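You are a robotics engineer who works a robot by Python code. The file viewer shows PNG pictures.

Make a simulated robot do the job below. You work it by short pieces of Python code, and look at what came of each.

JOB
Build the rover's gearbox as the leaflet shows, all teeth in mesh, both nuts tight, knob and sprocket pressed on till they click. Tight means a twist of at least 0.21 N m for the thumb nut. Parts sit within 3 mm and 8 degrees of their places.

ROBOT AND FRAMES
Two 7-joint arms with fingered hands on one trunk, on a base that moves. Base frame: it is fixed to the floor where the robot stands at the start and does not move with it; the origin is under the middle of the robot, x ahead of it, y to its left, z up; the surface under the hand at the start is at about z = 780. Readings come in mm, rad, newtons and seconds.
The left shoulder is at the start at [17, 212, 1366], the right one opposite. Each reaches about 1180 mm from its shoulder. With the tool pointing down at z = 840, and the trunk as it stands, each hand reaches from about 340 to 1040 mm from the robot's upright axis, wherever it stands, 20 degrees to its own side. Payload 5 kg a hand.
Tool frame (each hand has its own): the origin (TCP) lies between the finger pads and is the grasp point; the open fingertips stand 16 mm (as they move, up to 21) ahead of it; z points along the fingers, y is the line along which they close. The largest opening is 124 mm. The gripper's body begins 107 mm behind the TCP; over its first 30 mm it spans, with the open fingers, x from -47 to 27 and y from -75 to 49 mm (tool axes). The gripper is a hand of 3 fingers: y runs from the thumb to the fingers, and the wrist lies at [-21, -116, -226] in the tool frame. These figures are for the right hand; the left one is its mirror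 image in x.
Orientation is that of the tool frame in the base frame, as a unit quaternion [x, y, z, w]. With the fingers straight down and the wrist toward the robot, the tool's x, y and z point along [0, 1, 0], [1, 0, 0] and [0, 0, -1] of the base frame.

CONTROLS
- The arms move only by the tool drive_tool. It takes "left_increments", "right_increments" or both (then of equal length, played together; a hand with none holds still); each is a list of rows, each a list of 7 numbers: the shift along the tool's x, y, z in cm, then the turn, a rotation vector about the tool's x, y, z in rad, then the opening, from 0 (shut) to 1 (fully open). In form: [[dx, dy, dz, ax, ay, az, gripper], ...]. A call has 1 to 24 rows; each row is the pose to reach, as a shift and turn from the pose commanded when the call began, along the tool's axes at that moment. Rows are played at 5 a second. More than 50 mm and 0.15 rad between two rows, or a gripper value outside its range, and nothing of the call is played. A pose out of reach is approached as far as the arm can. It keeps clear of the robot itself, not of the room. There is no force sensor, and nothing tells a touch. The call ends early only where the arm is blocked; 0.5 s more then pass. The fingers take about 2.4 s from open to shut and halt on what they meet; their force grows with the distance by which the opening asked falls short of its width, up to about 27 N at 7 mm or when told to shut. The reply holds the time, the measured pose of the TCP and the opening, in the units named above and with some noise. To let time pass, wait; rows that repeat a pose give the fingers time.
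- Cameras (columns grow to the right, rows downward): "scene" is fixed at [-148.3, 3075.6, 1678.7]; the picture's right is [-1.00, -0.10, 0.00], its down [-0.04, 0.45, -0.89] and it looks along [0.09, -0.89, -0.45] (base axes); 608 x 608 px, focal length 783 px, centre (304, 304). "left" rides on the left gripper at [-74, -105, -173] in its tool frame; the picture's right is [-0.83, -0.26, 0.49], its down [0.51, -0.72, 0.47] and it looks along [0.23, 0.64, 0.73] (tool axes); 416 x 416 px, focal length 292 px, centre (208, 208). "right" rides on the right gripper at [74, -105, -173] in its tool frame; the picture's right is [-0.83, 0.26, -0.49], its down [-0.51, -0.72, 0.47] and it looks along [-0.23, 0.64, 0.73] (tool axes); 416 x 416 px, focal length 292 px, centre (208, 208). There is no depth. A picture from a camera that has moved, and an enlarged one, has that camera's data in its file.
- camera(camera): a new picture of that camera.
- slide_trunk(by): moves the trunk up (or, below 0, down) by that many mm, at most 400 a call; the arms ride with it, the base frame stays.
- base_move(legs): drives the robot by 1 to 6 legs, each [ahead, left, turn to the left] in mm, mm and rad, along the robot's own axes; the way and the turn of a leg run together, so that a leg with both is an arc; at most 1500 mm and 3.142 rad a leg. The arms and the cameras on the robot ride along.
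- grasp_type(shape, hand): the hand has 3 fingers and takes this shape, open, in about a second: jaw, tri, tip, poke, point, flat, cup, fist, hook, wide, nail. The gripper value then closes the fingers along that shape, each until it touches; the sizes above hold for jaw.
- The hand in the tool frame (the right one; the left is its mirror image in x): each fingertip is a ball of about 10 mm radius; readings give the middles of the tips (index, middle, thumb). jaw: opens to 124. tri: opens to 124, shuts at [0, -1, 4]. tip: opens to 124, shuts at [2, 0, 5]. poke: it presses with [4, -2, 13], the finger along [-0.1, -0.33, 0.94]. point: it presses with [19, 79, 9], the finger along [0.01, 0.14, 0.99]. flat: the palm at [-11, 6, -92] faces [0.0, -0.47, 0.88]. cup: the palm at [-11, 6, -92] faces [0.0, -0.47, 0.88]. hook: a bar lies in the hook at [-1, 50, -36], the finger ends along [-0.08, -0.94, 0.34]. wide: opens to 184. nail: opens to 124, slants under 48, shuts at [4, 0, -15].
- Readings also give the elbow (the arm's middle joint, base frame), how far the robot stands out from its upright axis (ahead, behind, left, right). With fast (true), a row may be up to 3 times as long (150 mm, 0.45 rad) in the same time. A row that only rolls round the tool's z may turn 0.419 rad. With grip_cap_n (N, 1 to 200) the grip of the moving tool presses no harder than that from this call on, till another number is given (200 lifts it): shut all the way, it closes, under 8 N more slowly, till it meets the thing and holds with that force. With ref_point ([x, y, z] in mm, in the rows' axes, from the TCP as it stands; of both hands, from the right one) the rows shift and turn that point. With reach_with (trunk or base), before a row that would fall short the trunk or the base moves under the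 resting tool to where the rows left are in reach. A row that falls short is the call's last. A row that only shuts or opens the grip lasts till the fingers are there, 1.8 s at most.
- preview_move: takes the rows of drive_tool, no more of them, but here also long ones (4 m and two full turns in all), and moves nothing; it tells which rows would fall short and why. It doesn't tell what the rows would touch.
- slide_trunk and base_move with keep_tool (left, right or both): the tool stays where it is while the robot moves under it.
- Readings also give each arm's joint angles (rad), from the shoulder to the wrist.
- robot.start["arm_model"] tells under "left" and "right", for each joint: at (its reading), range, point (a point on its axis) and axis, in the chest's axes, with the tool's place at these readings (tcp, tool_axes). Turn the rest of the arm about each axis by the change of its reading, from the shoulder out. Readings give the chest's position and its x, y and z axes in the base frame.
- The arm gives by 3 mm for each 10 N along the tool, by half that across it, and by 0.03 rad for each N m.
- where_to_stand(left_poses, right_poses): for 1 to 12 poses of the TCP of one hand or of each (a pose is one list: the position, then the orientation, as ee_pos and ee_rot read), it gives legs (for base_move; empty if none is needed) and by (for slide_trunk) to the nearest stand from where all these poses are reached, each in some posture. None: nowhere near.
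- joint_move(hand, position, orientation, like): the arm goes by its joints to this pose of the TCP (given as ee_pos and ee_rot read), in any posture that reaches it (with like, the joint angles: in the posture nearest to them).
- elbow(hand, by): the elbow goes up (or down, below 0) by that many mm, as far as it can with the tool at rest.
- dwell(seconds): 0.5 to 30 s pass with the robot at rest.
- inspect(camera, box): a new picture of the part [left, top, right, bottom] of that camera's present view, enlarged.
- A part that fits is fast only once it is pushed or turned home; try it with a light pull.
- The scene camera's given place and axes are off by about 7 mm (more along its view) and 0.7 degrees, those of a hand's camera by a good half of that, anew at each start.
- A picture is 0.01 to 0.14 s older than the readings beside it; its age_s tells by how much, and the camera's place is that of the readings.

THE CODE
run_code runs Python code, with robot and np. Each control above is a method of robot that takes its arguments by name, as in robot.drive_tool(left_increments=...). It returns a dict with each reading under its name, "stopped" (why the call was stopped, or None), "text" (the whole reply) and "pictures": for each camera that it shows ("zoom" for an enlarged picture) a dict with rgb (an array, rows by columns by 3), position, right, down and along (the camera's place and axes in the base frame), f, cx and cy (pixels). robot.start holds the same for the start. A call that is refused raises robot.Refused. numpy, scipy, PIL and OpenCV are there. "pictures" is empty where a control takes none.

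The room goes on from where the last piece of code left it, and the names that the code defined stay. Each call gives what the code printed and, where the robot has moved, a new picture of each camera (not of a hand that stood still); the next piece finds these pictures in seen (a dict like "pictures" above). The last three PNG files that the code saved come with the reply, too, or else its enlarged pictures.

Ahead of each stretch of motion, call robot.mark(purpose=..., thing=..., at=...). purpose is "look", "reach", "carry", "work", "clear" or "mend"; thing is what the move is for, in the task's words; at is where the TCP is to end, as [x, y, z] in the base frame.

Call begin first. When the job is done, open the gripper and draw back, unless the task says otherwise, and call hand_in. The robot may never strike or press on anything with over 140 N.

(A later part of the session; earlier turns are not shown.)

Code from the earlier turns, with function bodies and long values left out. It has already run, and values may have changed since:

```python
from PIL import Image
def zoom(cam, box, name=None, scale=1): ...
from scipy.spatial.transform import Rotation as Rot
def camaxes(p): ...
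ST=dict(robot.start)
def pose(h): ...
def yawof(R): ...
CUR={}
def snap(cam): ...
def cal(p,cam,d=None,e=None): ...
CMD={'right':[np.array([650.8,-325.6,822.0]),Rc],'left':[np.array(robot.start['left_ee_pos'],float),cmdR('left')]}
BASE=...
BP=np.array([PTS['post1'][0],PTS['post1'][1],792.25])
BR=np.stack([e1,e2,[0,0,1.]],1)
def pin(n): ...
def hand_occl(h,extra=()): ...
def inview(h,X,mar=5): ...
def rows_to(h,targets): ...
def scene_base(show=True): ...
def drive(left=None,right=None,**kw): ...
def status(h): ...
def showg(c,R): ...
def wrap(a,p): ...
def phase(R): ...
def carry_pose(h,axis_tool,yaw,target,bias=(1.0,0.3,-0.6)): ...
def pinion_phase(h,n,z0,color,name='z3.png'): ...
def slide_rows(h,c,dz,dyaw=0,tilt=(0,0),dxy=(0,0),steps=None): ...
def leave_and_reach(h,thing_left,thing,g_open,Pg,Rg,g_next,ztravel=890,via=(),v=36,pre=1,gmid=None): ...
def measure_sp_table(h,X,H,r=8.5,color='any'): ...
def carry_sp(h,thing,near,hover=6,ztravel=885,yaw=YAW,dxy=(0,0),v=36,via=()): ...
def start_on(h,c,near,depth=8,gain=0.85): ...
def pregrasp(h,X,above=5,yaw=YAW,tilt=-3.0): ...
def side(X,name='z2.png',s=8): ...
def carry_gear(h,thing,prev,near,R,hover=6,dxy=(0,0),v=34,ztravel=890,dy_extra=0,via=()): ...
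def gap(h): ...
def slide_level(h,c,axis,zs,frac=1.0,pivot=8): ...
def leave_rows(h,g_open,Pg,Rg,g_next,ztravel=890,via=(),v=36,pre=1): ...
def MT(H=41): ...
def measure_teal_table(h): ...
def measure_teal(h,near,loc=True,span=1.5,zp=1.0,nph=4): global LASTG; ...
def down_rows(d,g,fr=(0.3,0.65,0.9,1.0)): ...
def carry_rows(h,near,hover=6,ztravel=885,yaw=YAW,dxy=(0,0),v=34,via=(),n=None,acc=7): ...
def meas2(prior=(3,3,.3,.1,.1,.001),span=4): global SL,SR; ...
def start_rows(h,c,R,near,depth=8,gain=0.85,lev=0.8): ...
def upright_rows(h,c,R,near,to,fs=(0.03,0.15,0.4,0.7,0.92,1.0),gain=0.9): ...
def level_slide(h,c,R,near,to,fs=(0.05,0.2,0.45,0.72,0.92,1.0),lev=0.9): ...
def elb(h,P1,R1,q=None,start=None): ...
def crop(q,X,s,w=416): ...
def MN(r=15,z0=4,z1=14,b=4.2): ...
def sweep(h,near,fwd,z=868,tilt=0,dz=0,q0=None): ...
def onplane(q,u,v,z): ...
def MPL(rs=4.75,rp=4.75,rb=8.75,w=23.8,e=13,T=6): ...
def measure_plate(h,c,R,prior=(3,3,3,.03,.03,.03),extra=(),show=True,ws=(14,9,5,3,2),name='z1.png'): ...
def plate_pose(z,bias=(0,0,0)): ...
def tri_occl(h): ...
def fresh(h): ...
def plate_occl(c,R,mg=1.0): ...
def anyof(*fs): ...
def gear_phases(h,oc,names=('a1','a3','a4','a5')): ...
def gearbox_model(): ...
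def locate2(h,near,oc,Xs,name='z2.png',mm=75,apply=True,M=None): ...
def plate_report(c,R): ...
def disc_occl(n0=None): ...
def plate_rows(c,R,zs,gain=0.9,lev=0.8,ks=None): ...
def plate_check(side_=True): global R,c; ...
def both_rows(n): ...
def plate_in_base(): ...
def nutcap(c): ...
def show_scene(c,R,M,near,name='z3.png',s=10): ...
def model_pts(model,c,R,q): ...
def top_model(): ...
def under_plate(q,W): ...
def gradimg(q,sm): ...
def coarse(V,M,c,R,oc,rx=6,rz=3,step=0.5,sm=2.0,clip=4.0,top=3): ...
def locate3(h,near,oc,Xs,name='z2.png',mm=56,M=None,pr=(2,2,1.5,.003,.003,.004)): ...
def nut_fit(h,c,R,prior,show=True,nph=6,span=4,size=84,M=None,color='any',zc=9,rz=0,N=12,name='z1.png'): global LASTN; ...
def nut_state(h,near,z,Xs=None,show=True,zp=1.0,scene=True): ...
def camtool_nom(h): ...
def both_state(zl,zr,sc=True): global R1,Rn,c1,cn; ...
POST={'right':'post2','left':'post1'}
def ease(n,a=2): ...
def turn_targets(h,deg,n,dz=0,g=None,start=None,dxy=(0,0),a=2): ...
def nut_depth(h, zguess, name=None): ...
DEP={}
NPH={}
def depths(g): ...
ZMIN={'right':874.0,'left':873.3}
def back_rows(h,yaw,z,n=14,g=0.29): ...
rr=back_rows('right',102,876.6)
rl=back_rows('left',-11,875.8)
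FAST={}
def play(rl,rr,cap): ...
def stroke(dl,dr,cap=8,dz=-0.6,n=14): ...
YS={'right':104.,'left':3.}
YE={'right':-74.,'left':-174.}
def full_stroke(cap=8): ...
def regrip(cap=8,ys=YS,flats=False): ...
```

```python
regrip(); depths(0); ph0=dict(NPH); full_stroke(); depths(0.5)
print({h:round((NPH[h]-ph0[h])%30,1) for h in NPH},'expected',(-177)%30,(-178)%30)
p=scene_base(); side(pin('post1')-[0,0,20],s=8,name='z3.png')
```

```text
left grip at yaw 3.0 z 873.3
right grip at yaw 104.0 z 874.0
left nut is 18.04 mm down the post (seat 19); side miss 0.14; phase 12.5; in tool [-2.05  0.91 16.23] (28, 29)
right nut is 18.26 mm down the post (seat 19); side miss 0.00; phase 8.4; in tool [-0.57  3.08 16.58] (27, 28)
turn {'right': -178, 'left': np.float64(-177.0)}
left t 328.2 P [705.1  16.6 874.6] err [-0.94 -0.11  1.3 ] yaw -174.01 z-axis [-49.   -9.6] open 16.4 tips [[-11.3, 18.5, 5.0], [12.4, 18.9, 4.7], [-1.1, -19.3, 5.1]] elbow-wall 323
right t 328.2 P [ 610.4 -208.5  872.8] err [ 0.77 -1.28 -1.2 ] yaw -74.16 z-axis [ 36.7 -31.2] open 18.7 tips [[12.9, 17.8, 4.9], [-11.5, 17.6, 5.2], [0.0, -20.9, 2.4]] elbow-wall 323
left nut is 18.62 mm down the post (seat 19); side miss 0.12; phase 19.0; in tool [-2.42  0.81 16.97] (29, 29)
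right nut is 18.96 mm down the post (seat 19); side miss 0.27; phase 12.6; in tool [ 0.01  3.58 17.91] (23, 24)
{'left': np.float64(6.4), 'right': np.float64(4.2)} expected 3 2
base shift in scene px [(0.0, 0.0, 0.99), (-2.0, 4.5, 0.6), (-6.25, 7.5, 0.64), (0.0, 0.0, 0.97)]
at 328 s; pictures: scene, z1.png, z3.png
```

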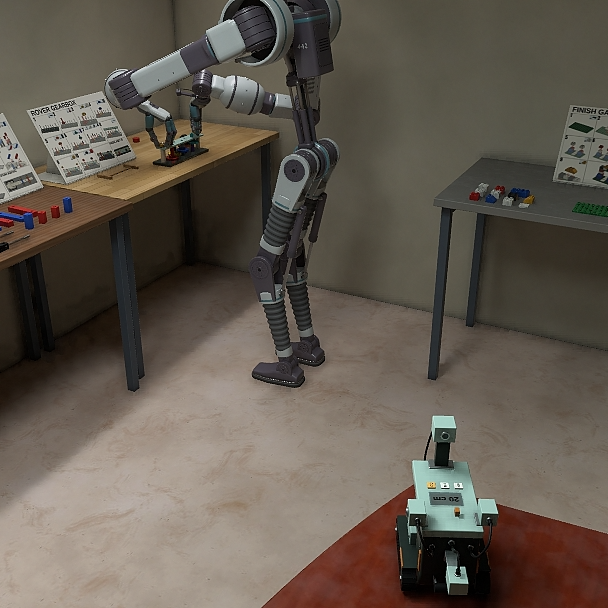

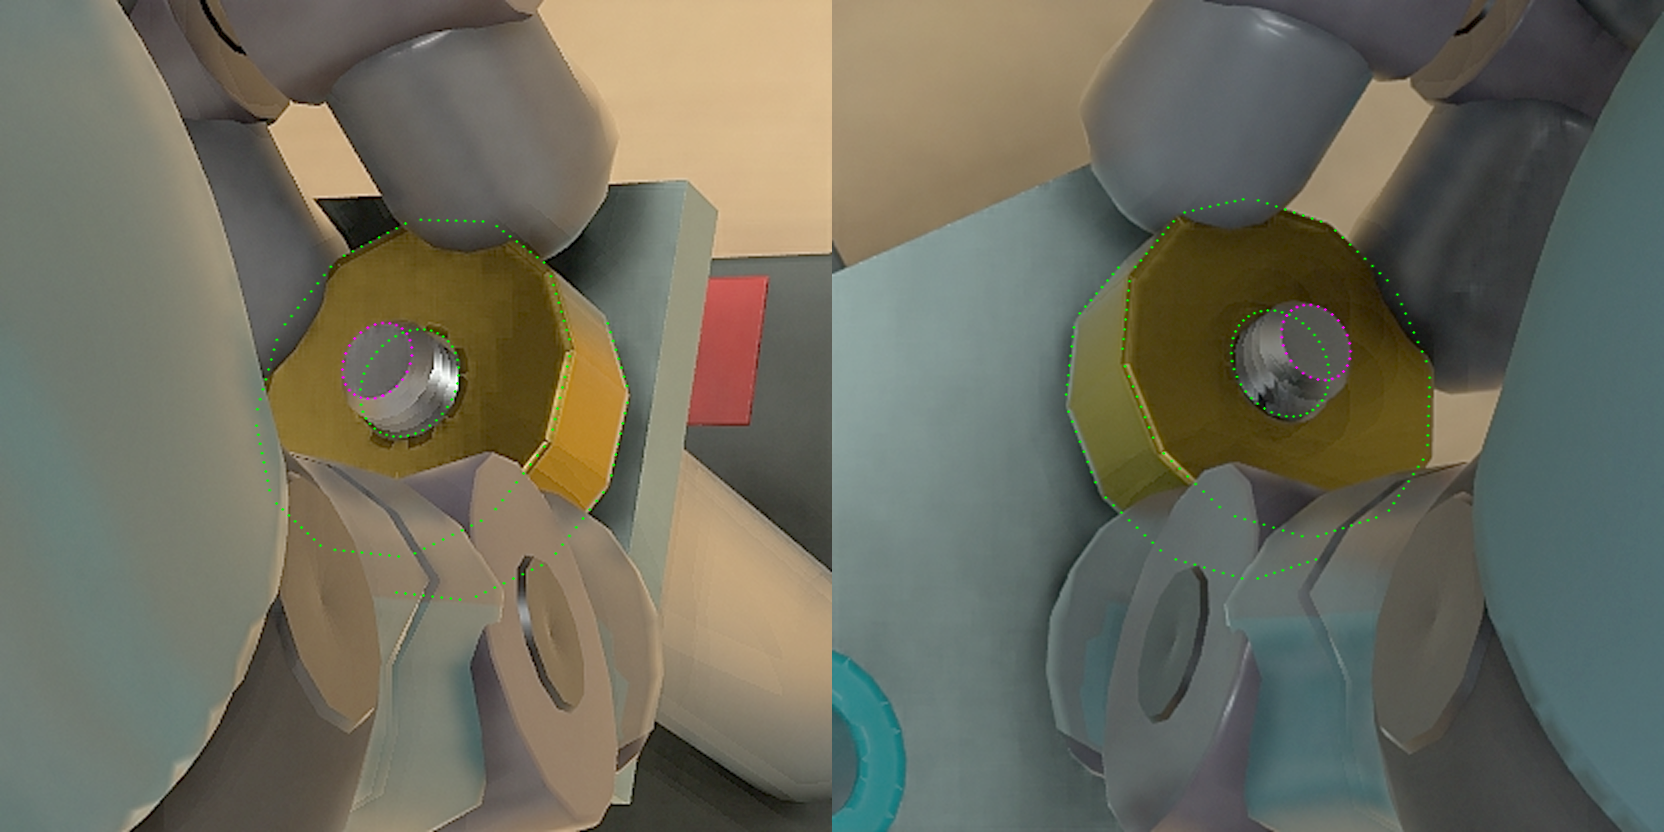

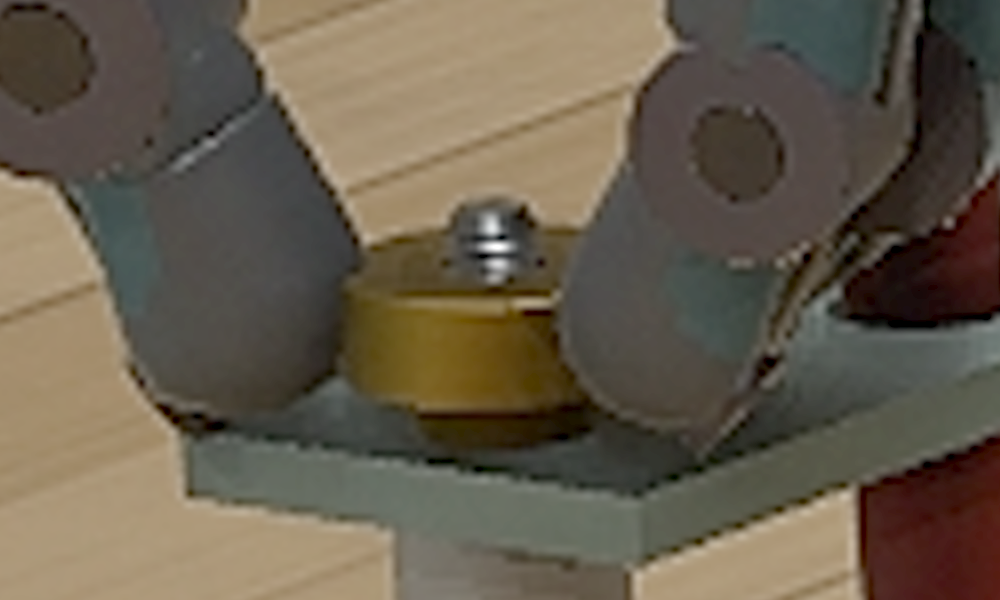

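```python
ZMIN={'right':873.6,'left':873.0}
regrip(cap=16,flats=True); status('left'); status('right'); depths(0)
def step(dl,dr,cap=16,n=None):
    ph0=dict(NPH); n=n or int(np.ceil(max(abs(dl or 0),abs(dr or 0))/8))+2
    stroke(dl,dr,cap,dz=0,n=n); depths(0)
    for h,d in (('left',dl),('right',dr)):
        if d: print(h,'hand turned',d,'nut lagged by %.1f (mod 30)'%((NPH[h]-ph0[h]-d+4)%30-4))
step(-90,-24)
```

```text
left grip at yaw -26.0 z 873.0
right grip at yaw 87.6 z 873.6
left t 334.5 P [701.6  16.9 871.6] err [ 1.09 -0.79 -1.4 ] yaw -26.24 z-axis [ 37.  -21.7] open 18.7 tips [[-12.9, 17.7, 4.7], [12.2, 17.8, 4.1], [0.0, -20.4, 3.7]] elbow-wall 221
right t 334.5 P [ 612.4 -210.8  872. ] err [ 1.29  1.25 -1.6 ] yaw 87.45 z-axis [-21.   46.5] open 18.1 tips [[13.2, 17.2, 5.8], [-12.9, 16.6, 5.1], [0.1, -20.0, 2.9]] elbow-wall 221
left nut is 18.64 mm down the post (seat 19); side miss 0.33; phase 19.1; in tool [-1.15  1.84 16.77] (26, 27)
right nut is 18.97 mm down the post (seat 19); side miss 0.26; phase 14.8; in tool [ 0.42  3.1  17.55] (28, 28)
left t 337.8 P [704.7  19.9 871.9] err [ 0.28  0.86 -1.1 ] yaw -116.13 z-axis [-17.3 -39.1] open 18.2 tips [[-12.9, 17.7, 4.7], [12.2, 17.8, 4.1], [0.8, -18.4, 2.4]] elbow-wall 191
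right t 337.8 P [ 610.3 -210.5  872.9] err [ 0.25  1.47 -0.7 ] yaw 63.60 z-axis [-0.2 43.2] open 17.9 tips [[13.2, 17.2, 5.8], [-12.9, 16.6, 5.1], [-0.2, -19.1, 3.0]] elbow-wall 191
left nut is 18.96 mm down the post (seat 19); side miss 0.24; phase 22.4; in tool [-1.69  2.39 16.85] (27, 28)
right nut is 19.04 mm down the post (seat 19); side miss 0.27; phase 23.3; in tool [-0.25  3.95 17.57] (26, 27)
left hand turned -90 nut lagged by 3.3 (mod 30)
right hand turned -24 nut lagged by 2.5 (mod 30)
at 338 s; pictures: scene, right, left, z1.png
```

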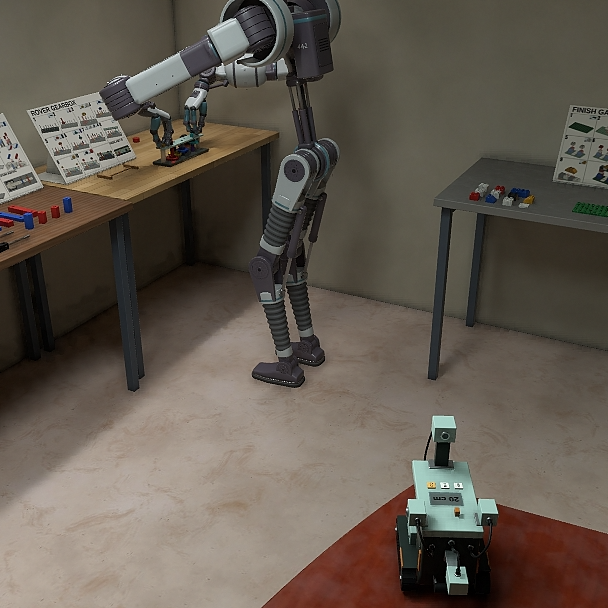

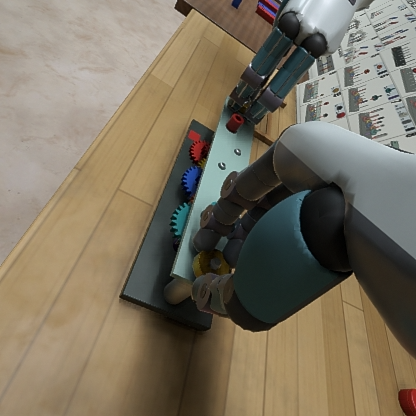

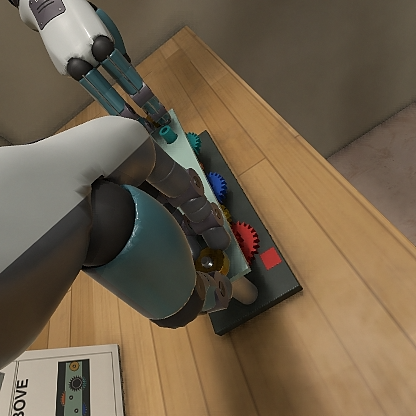

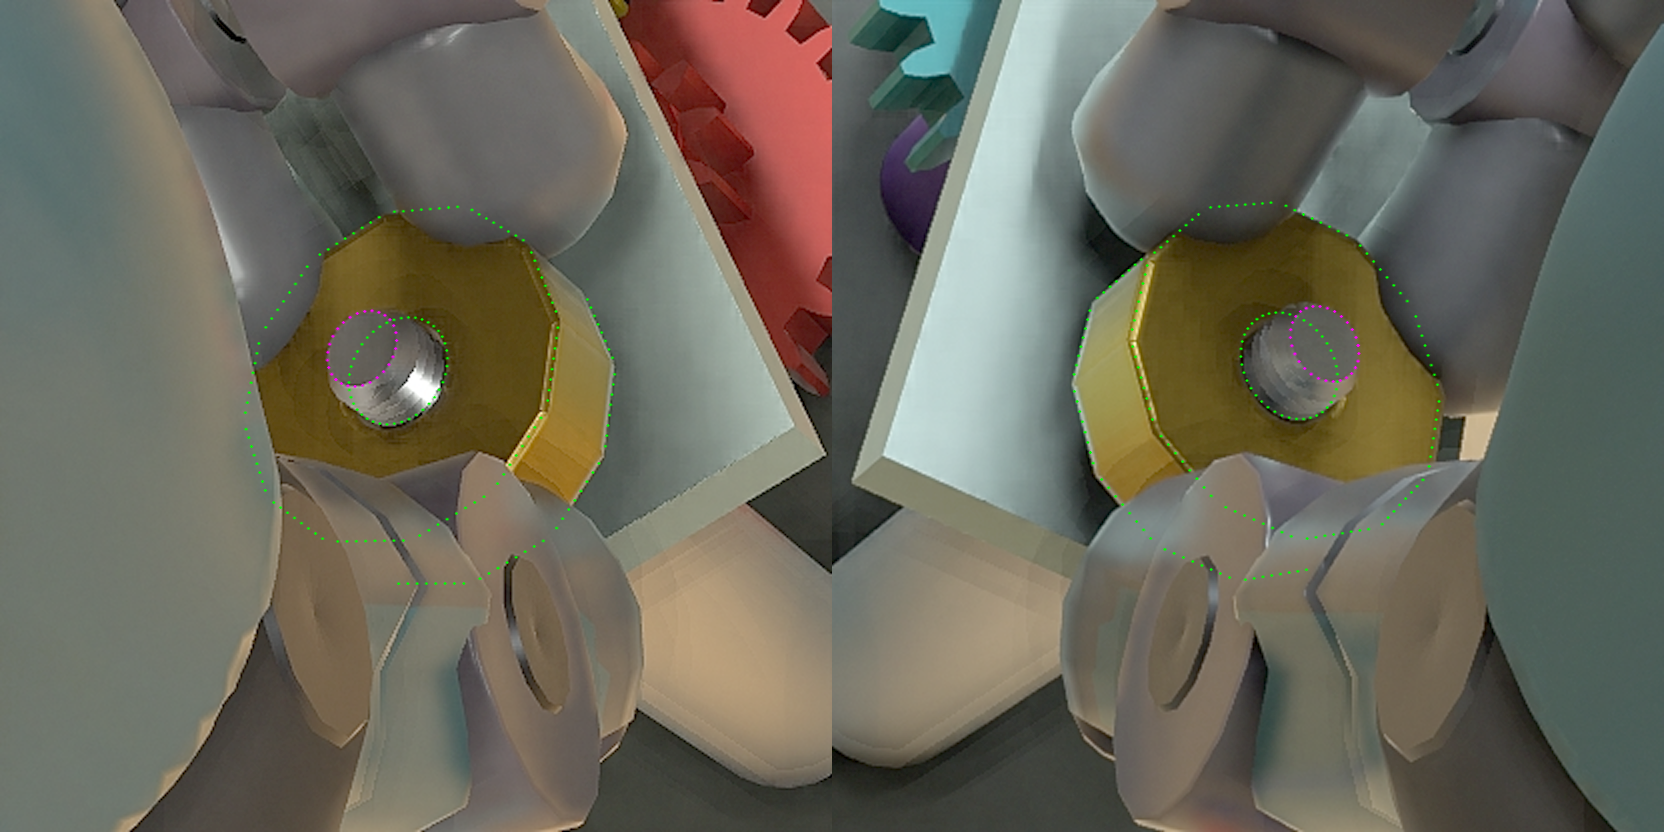

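```python
step(-26,-26,n=5); p=scene_base()
```

```text
left t 339.6 P [705.9  18.4 872.3] err [ 0.46  0.19 -0.7 ] yaw -142.00 z-axis [-39.1 -29.9] open 17.0 tips [[-12.9, 17.7, 4.7], [12.8, 18.0, 4.6], [-0.2, -17.6, 2.8]] elbow-wall 165
right t 339.6 P [ 610.4 -211.1  872.3] err [ 1.36  0.31 -1.3 ] yaw 37.62 z-axis [22.1 40.4] open 18.5 tips [[13.2, 17.2, 5.8], [-12.9, 16.6, 5.1], [-0.2, -19.1, 3.0]] elbow-wall 165
left nut is 19.13 mm down the post (seat 19); side miss 0.13; phase 29.2; in tool [-1.6   1.93 17.  ] (26, 27)
right nut is 19.12 mm down the post (seat 19); side miss 0.25; phase 27.8; in tool [ 0.35  3.98 17.8 ] (25, 26)
left hand turned -26 nut lagged by 2.8 (mod 30)
right hand turned -26 nut lagged by 0.5 (mod 30)
base shift in scene px [(0.0, 0.0, 0.99), (-1.75, 3.75, 0.66), (0.25, -0.75, 0.72), (0.0, 0.0, 0.98)]
at 340 s; pictures: scene, right, left, z1.png
```

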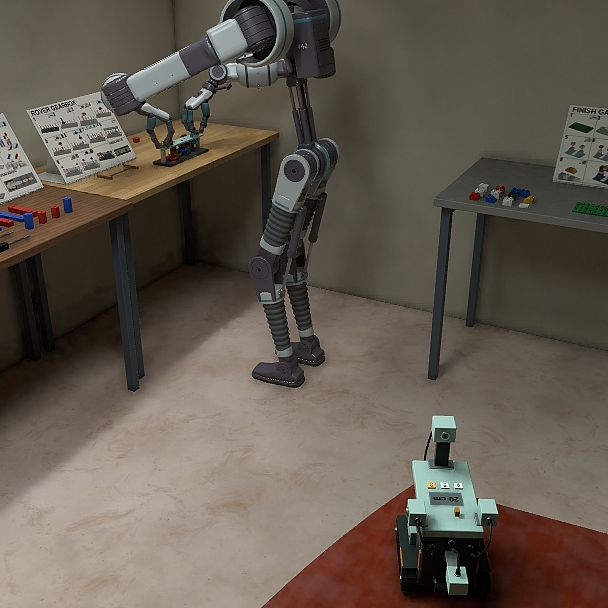

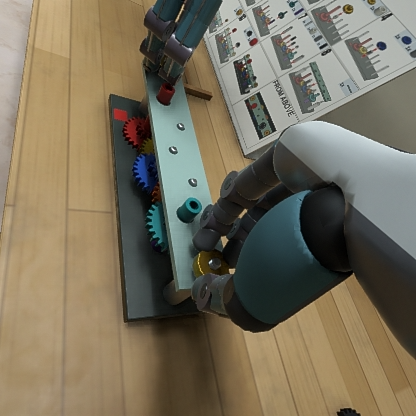

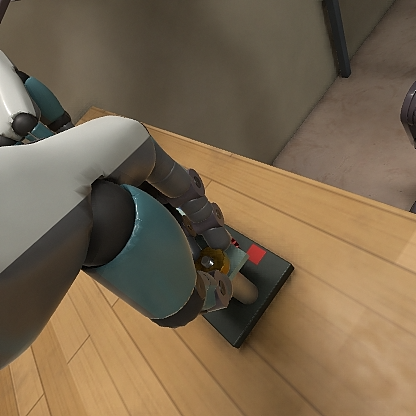

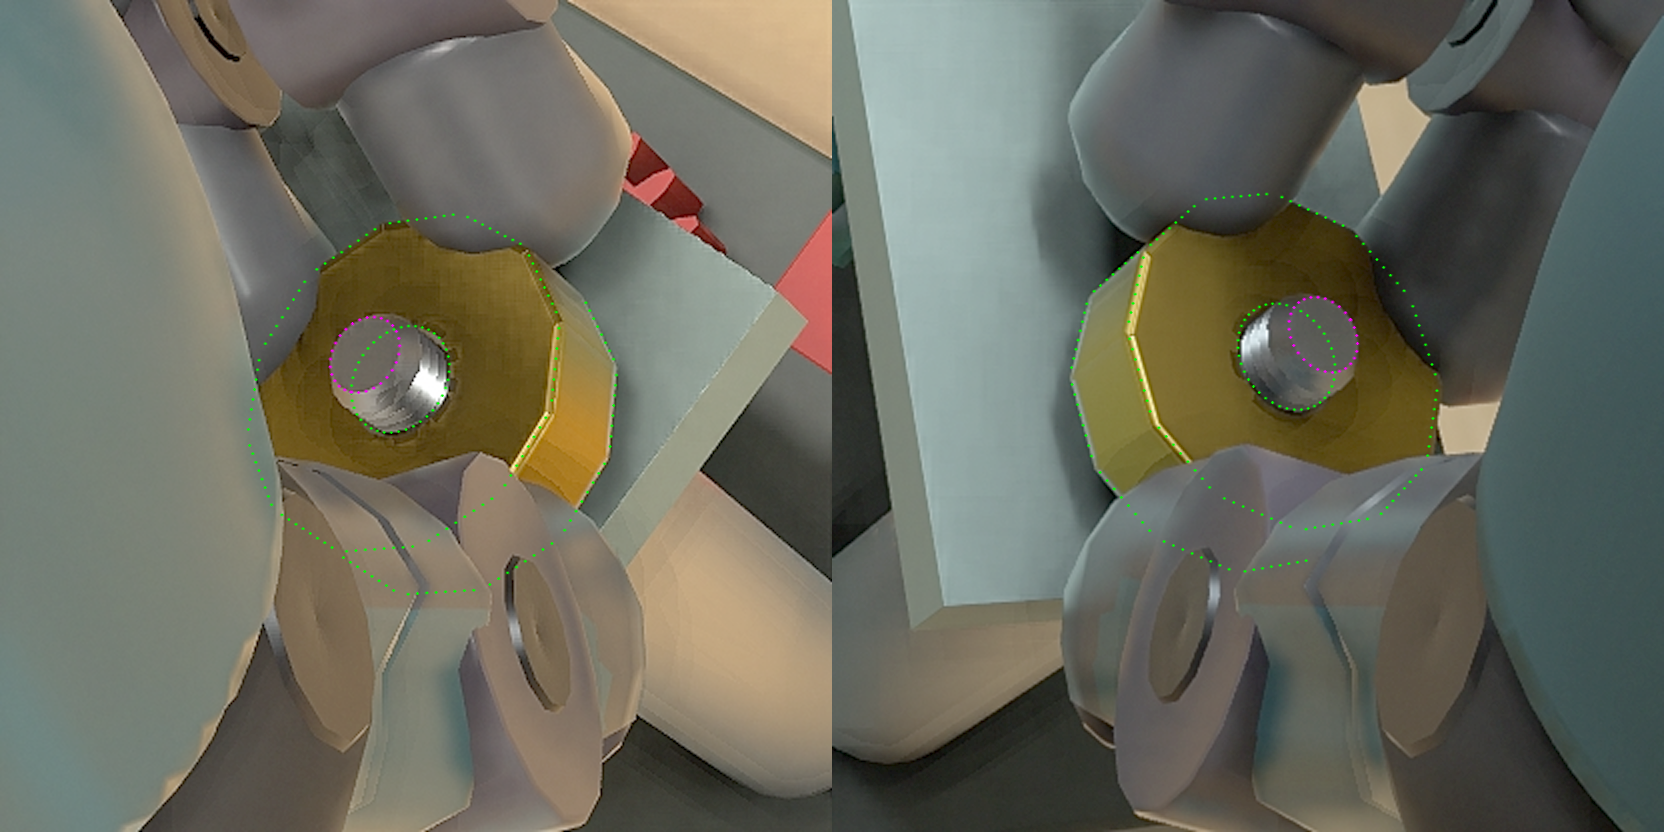

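```python
step(-26,-26,n=5); p=scene_base()
```

```text
left t 341.1 P [706.   16.5 871.5] err [ 0.01 -0.52 -1.5 ] yaw -167.98 z-axis [-45.7 -11.9] open 18.8 tips [[-13.1, 17.1, 4.4], [12.8, 17.9, 3.9], [-0.2, -17.6, 2.8]] elbow-wall 157
right t 341.1 P [ 609.1 -211.   872.7] err [ 0.72 -0.53 -0.9 ] yaw 11.42 z-axis [41.5 25.5] open 18.3 tips [[13.2, 17.2, 5.8], [-12.2, 16.2, 4.8], [-0.2, -19.1, 3.0]] elbow-wall 157
left nut is 19.10 mm down the post (seat 19); side miss 0.30; phase 4.3; in tool [-1.65  2.94 17.34] (27, 29)
right nut is 19.21 mm down the post (seat 19); side miss 0.26; phase 3.9; in tool [ 0.11  3.64 17.95] (27, 28)
left hand turned -26 nut lagged by 1.2 (mod 30)
right hand turned -26 nut lagged by 2.1 (mod 30)
base shift in scene px [(0.0, 0.0, 0.99), (-2.5, 4.75, 0.61), (0.25, -0.25, 0.67), (0.0, 0.0, 0.98)]
at 341 s; pictures: scene, right, left, z1.png
```

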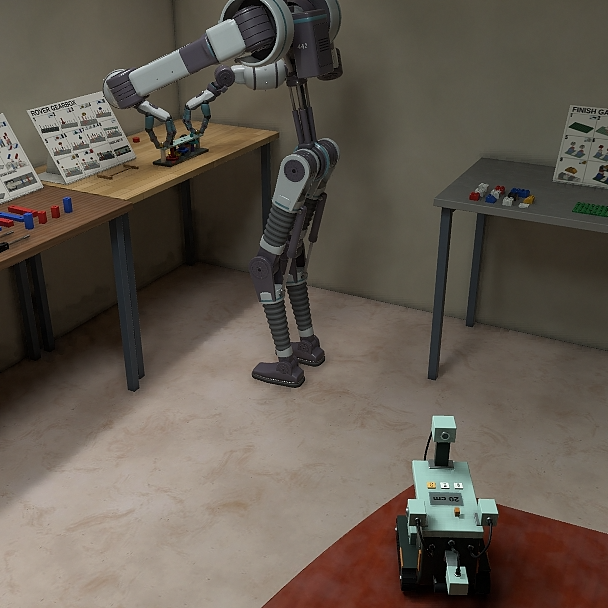

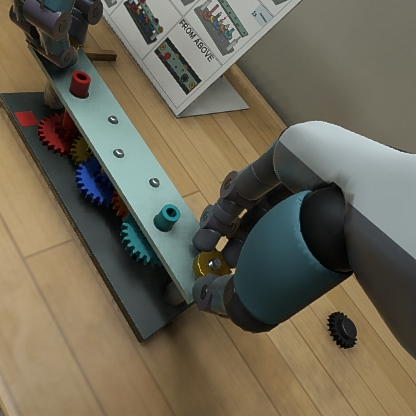

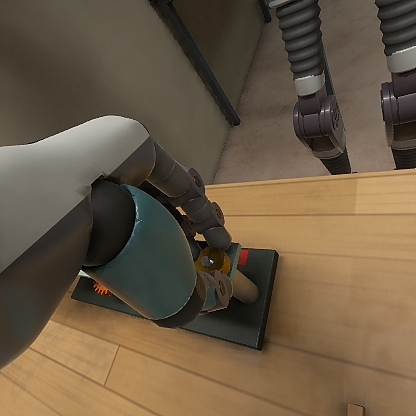

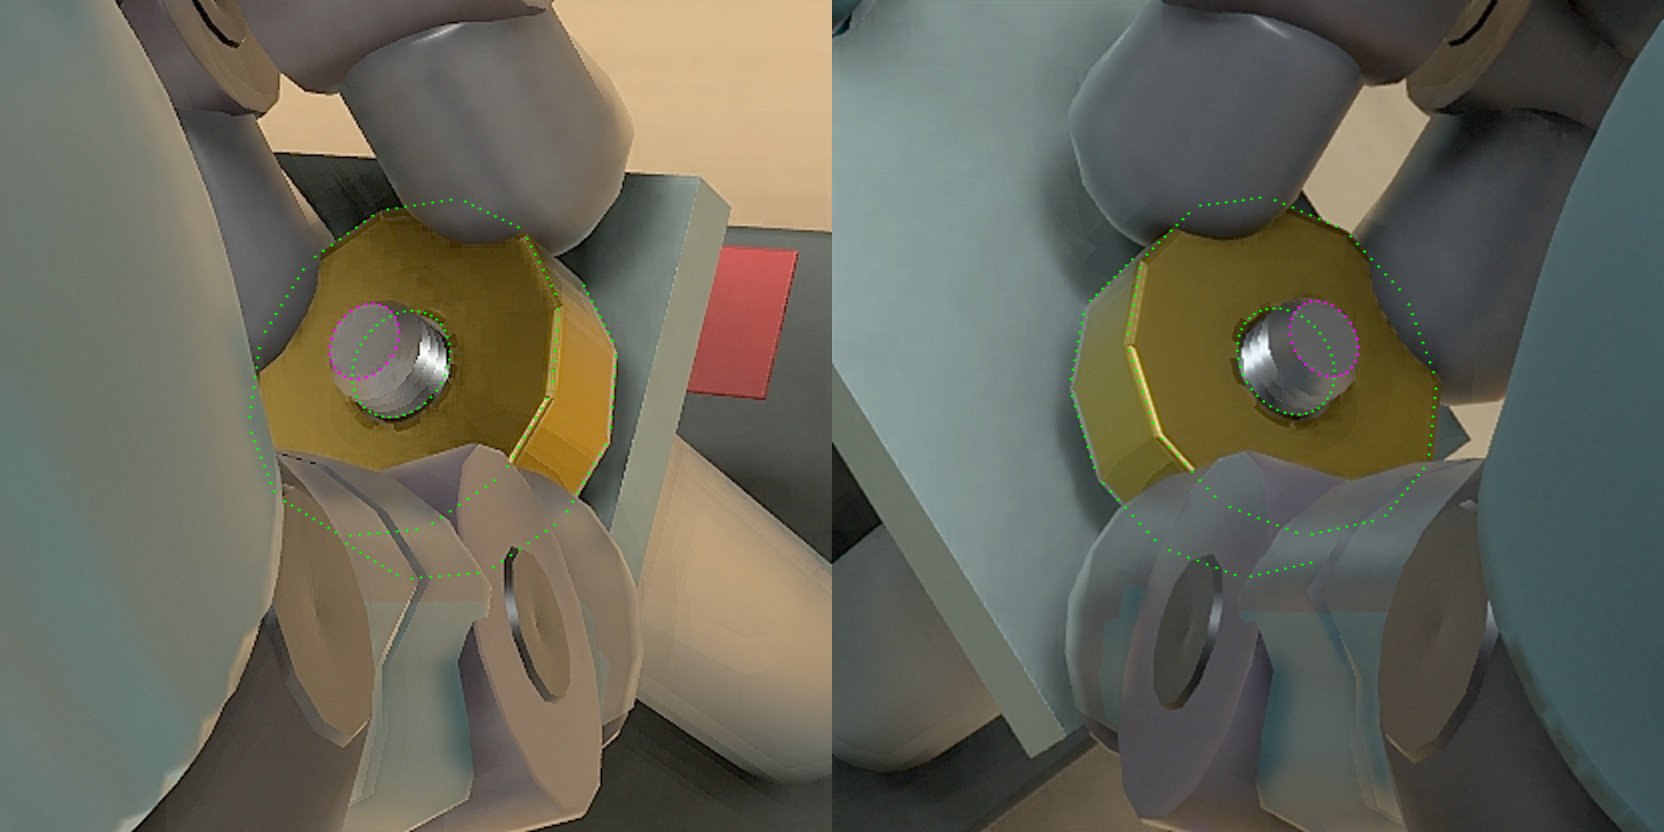

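```python
def step1(h,d,cap=16,n=5):
    ph0=NPH[h]; stroke(d if h=='left' else None,d if h=='right' else None,cap,dz=0,n=n); DEP[h],NPH[h],im=nut_depth(h,-DEP[h]); Image.fromarray(im).save('z1.png')
    lag=(NPH[h]-ph0-d+2)%30-2; print(h,'hand turned',d,'nut lagged by %.1f; hand yaw behind its aim by %.2f deg'%(lag,yawof(pose(h)[1])-yawof(CMD[h][1]))); return lag
for k in range(3):
    if step1('right',-26)>7: break
p=scene_base()
```

```text
right t 342.7 P [ 609.2 -207.5  872.9] err [ 0.99  1.83 -0.7 ] yaw -14.24 z-axis [49.1  5.3] open 17.2 tips [[13.2, 17.2, 5.8], [-12.3, 17.3, 3.5], [0.2, -20.2, 3.7]] elbow-wall 180
right nut is 18.98 mm down the post (seat 19); side miss 0.05; phase 8.6; in tool [-0.63  2.87 18.03] (24, 26)
right hand turned -26 nut lagged by 0.7; hand yaw behind its aim by 0.15 deg
right t 344.2 P [ 609.6 -209.3  873.7] err [ 1.05 -1.07  0.1 ] yaw -40.23 z-axis [48.  -8.6] open 17.2 tips [[13.2, 17.2, 5.8], [-12.5, 16.8, 4.7], [-1.0, -18.5, 3.1]] elbow-wall 224
right nut is 19.28 mm down the post (seat 19); side miss 0.18; phase 17.4; in tool [-0.74  3.32 17.15] (25, 26)
right hand turned -26 nut lagged by 4.7; hand yaw behind its aim by 0.16 deg
right t 345.7 P [ 610.8 -206.8  873.5] err [ 1.46  0.59 -0.1 ] yaw -65.91 z-axis [ 41.6 -32. ] open 17.6 tips [[13.2, 15.5, 5.3], [-12.8, 18.3, 5.0], [-1.8, -18.4, 2.2]] elbow-wall 296
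right nut is 19.35 mm down the post (seat 19); side miss 0.19; phase 29.0; in tool [-1.78  2.9  17.81] (24, 25)
right hand turned -26 nut lagged by 7.6; hand yaw behind its aim by 0.48 deg
base shift in scene px [(-0.5, 0.0, 0.99), (-0.75, 4.25, 0.56), (-6.0, 7.25, 0.63), (-0.25, 0.0, 0.95)]
at 346 s; pictures: scene, right, left, z1.png
```

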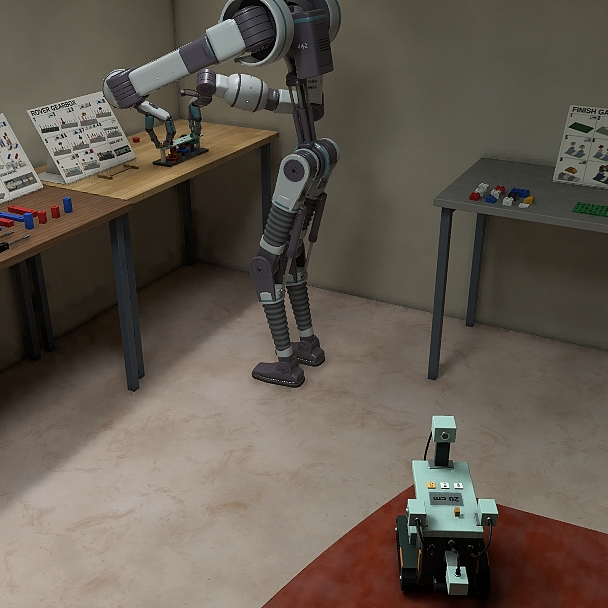

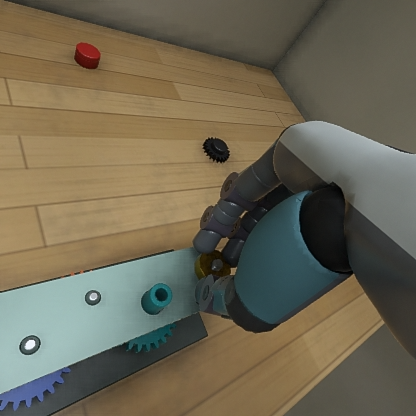

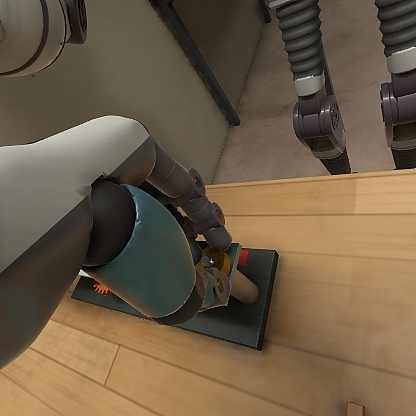

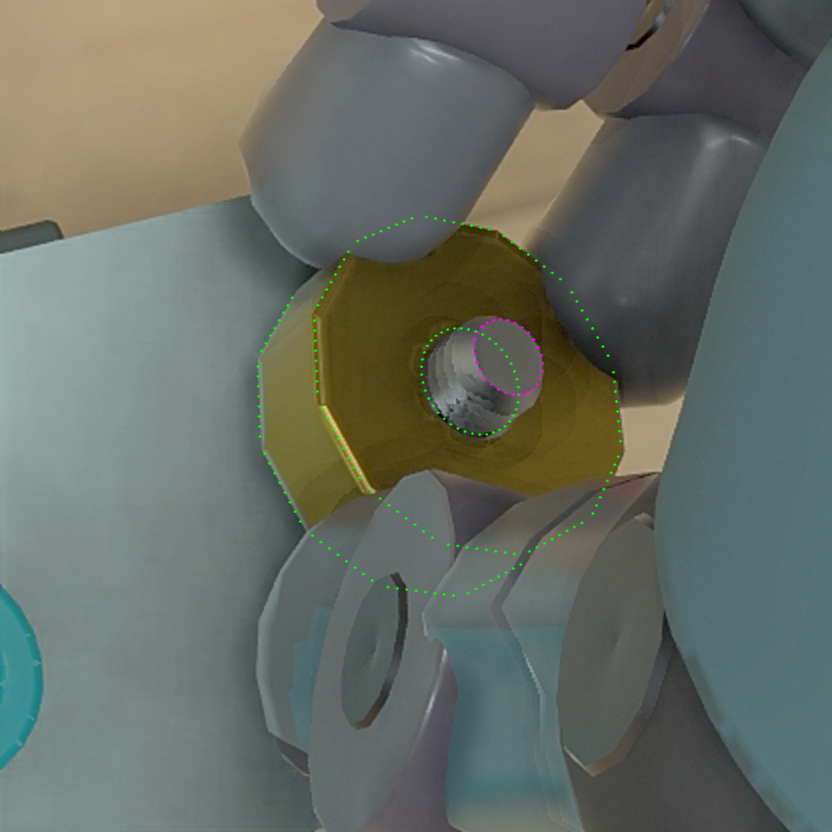

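```python
def yaw_vs_base(h):
    snap(h); near=POST[h]; c=pin(near)-[0,0,19]; oc=anyof(hand_occl(h,nutcap(c)),under_plate,disc_occl())
    s=1 if near=='post2' else -1; b=BASE[near][0]
    Xs=[BP+BR@np.array([b+s*x,y,zz]) for x,y,zz in ([-45,-20,63],[-45,20,63],[-100,0,63],[-110,-40,0],[14,-35,0],[14,35,0],[11,-20,63],[11,20,63])]
    q0=cal(CUR[h],h); Xs=[X for X in Xs if inview(h,X) and not oc(q0,np.array([X,X+[8,0,0],X+[0,8,0],X-[8,0,0],X-[0,8,0]])).all()]
    locate3(h,BASE[near],oc,Xs[:6],name=None,mm=64,pr=(3,3,2,.02,.02,.02)); q=cal(CUR[h],h); return camaxes(q),q['position']
def grab(h): return cal(zoom(h,[0,0,416,416]),h,e=np.zeros(6))
ph0=NPH['right']
P,Rc=CMD['right']; rr=[[0,0,0,0,0,0,0.]]+rows_to('right',turn_targets('right',-9,3,a=0))
play(None,rr,200); status('right'); DEP['right'],NPH['right'],im=nut_depth('right',-19.3); Image.fromarray(im).save('z1.png')
print('nut turned',(NPH['right']-ph0+20)%30-20,'hand behind',yawof(pose('right')[1])-yawof(CMD['right'][1])); p=scene_base()
```

```text
right t 346.9 P [ 611.2 -206.5  873.5] err [ 1.51  0.69 -0.1 ] yaw -74.74 z-axis [ 35.  -35.6] open 15.6 tips [[13.2, 15.5, 5.3], [-14.3, 18.2, 4.6], [-1.8, -18.4, 2.2]] elbow-wall 316
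right nut is 19.38 mm down the post (seat 19); side miss 0.21; phase 19.6; in tool [-2.14  4.2  17.89] (24, 25)
nut turned -9.36266862724316 hand behind 0.646511023207168
base shift in scene px [(-0.5, 0.0, 0.99), (-2.5, 4.25, 0.63), (-6.25, 7.5, 0.64), (-0.25, 0.0, 0.95)]
at 347 s; pictures: scene, right, z1.png
```

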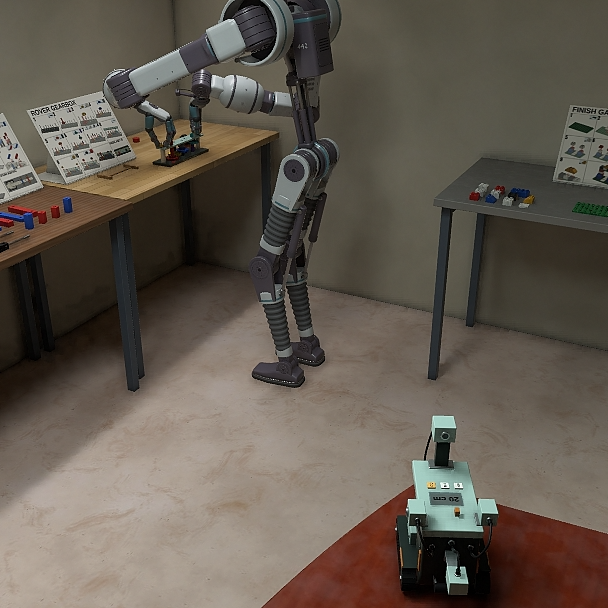

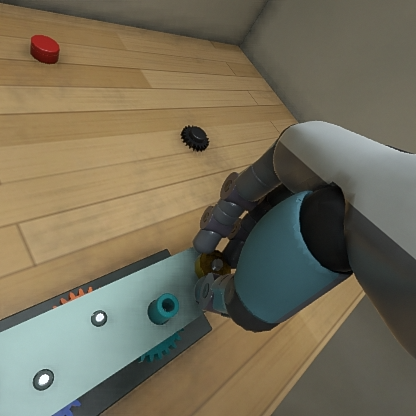

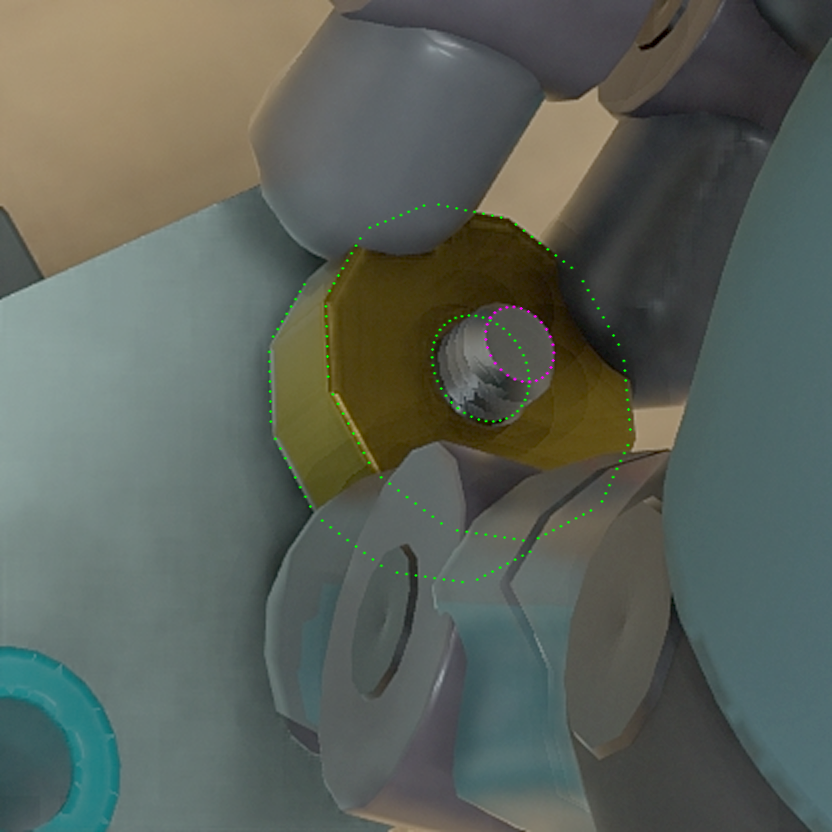

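```python
def pose_vs_base(h):
    import io,contextlib
    with contextlib.redirect_stdout(io.StringIO()) as f: M,p=yaw_vs_base(h)
    print(h,f.getvalue().strip()); return M,p
def spring(A,B):
    rv=Rot.from_matrix(B[0]@A[0].T).as_rotvec(); return rv
LD={h:pose_vs_base(h) for h in ('left','right')}; IMG0={h:grab(h) for h in LD}; Y0_={h:yawof(pose(h)[1]) for h in LD}
row=[[0,0,0,0,0,0,0.29]]*2; play(row,row,16); status('left'); status('right')
UL={h:pose_vs_base(h) for h in LD}; IMG1={h:grab(h) for h in LD}
for h in LD: rv=spring(LD[h],UL[h]); print(h,'spring-back mrad',rv*1000,'-> twist about %.2f N m'%(-rv[2]/0.03),'reading',yawof(pose(h)[1])-Y0_[h])
depths(0); p=scene_base()
```

```text
left base seen off by [1.58 3.05 1.42] [-11.51  13.27 -12.69] 457 500
right base seen off by [-2.39  0.01 -0.18] [ -6.59   1.29 -10.51] 397 428
left t 348.5 P [706.3  17.3 873.3] err [0.31 0.28 0.3 ] yaw -168.07 z-axis [-44.4 -10.3] open 36.0 tips [[-12.3, 27.0, 4.9], [12.5, 28.9, 5.1], [0.4, -29.2, 3.6]] elbow-wall 320
right t 348.5 P [ 610.3 -206.3  873.8] err [0.61 0.89 0.2 ] yaw -75.08 z-axis [ 30.7 -34.3] open 38.1 tips [[11.4, 28.6, 5.2], [-13.0, 28.2, 3.3], [0.1, -28.2, 2.7]] elbow-wall 320
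left base seen off by [1.71 3.38 1.93] [-12.66  12.48 -13.19] 310 330
right base seen off by [-2.29 -0.03 -0.97] [ 0.33 -0.98 -7.61] 431 449
left spring-back mrad [ 0.94 -0.34  1.74] -> twist about -0.06 N m reading -0.0003330747317136229
right spring-back mrad [-6.8   3.64 -8.67] -> twist about 0.29 N m reading -0.33490164969680336
left nut is 19.05 mm down the post (seat 19); side miss 0.04; phase 2.8; in tool [-1.74  2.14 16.63] (29, 29)
right nut is 19.09 mm down the post (seat 19); side miss 0.07; phase 21.4; in tool [-0.24  4.33 17.2 ] (25, 25)
base shift in scene px [(-0.5, 0.0, 0.99), (-2.25, 4.5, 0.59), (-6.0, 7.5, 0.64), (-0.25, 0.0, 0.95)]
at 349 s; pictures: scene, right, left, z1.png
```

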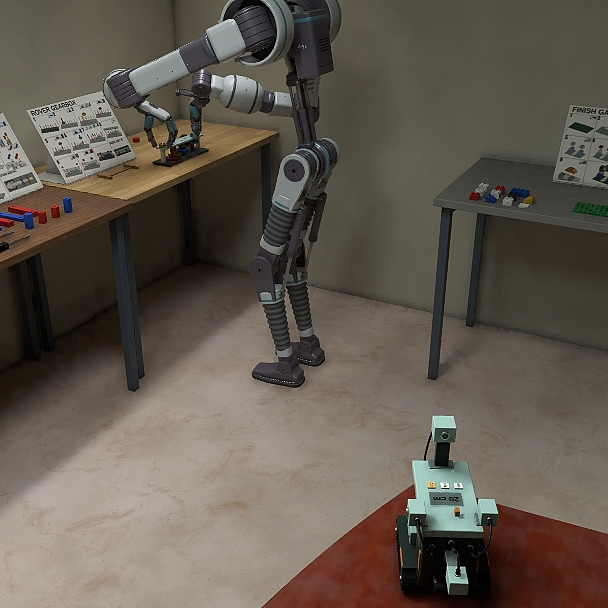

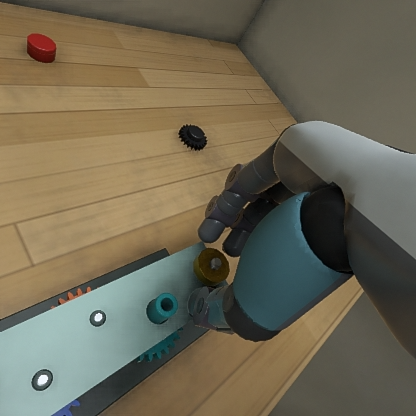

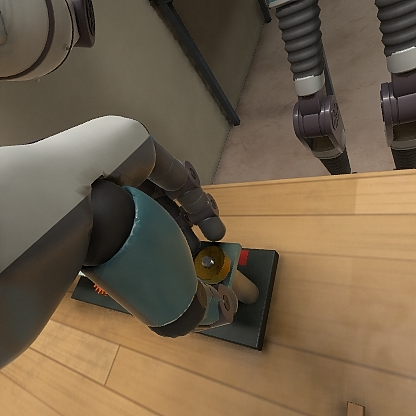

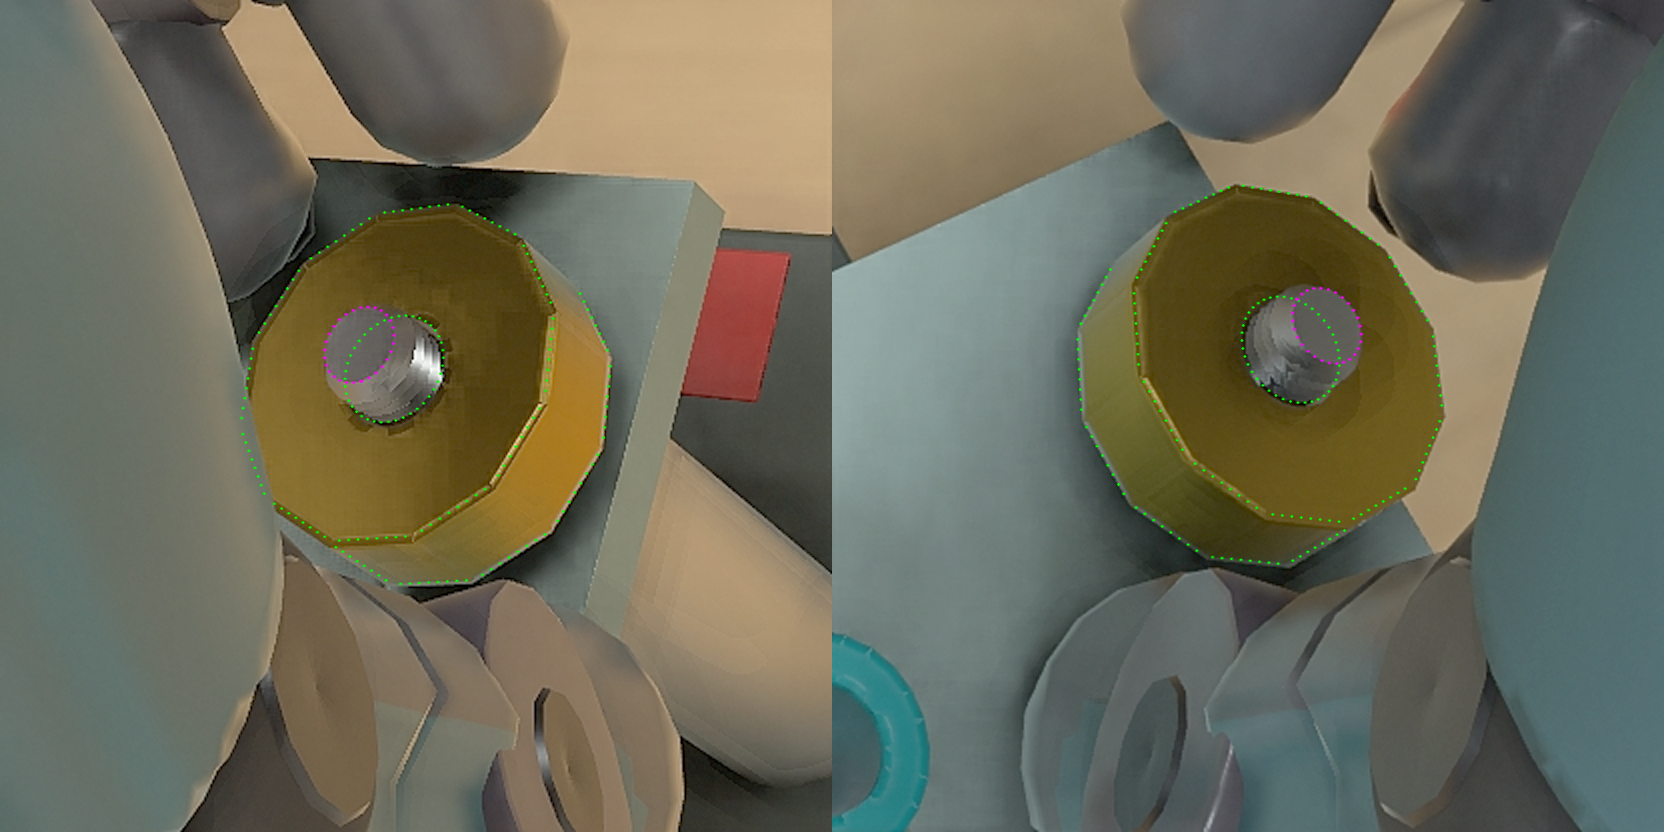

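```python
rows={}
for h,y in (('left',-12.2),('right',6.4)):
    P,Rc=CMD[h]; T=turn_targets(h,(y-yawof(Rc))%360,13,0,0.29); T.append((T[-1][0],T[-1][1],0.0)); rows[h]=rows_to(h,T)
play(rows['left'],rows['right'],200); status('left'); status('right'); depths(0)
def step(dl,dr,cap=200,n=None):
    ph0=dict(NPH); n=n or int(np.ceil(max(abs(dl or 0),abs(dr or 0))/8))+2
    stroke(dl,dr,cap,dz=0,n=n); depths(0); out={}
    for h,d in (('left',dl),('right',dr)):
        if d: out[h]=(NPH[h]-ph0[h]-d+4)%30-4; print(h,'hand turned',d,'nut lagged by %.1f (mod 30); wrist behind aim %.2f deg'%(out[h],yawof(pose(h)[1])-yawof(CMD[h][1])))
    p=scene_base(); return out
step(-70,-22)
```

```text
left t 353.3 P [700.8  15.7 871.4] err [ 0.52 -1.33 -1.6 ] yaw -12.02 z-axis [ 41.6 -10.1] open 19.7 tips [[-13.3, 19.3, 3.5], [13.0, 20.0, 3.9], [-1.4, -18.2, 3.1]] elbow-wall 159
right t 353.3 P [ 607.6 -212.1  873.1] err [-0.71 -1.85 -0.5 ] yaw 6.30 z-axis [41.1 24.9] open 19.6 tips [[11.5, 19.5, 5.1], [-12.1, 18.7, 4.6], [-0.4, -20.7, 3.0]] elbow-wall 159
left nut is 19.75 mm down the post (seat 19); side miss 0.22; phase 4.5; in tool [-0.99  2.25 17.36] (26, 27)
right nut is 18.99 mm down the post (seat 19); side miss 0.05; phase 20.4; in tool [ 0.34  3.31 17.99] (27, 27)
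left t 356.0 P [702.4  19.6 871.8] err [-0.34  0.29 -1.2 ] yaw -81.97 z-axis [ 11.2 -45.3] open 15.4 tips [[-12.6, 19.0, 5.0], [13.5, 14.6, 4.5], [-3.7, -15.4, 3.3]] elbow-wall 183
right t 356.0 P [ 609.7 -207.9  874. ] err [1.49 1.37 0.4 ] yaw -15.39 z-axis [45.9 12.4] open 19.0 tips [[11.2, 15.9, 3.2], [-13.7, 18.0, 4.6], [-1.9, -18.3, 1.8]] elbow-wall 183
left nut is 19.21 mm down the post (seat 19); side miss 0.22; phase 22.1; in tool [-3.01  3.14 17.99] (25, 27)
right nut is 19.35 mm down the post (seat 19); side miss 0.02; phase 22.5; in tool [-1.82  2.85 17.57] (25, 26)
left hand turned -70 nut lagged by -2.4 (mod 30); wrist behind aim 0.23 deg
right hand turned -22 nut lagged by 24.1 (mod 30); wrist behind aim 0.21 deg
base shift in scene px [(-0.5, 0.0, 0.98), (0.0, 2.75, 0.68), (-6.0, 6.75, 0.63), (-0.25, 0.0, 0.96)]
at 356 s; pictures: scene, right, left, z1.png
```

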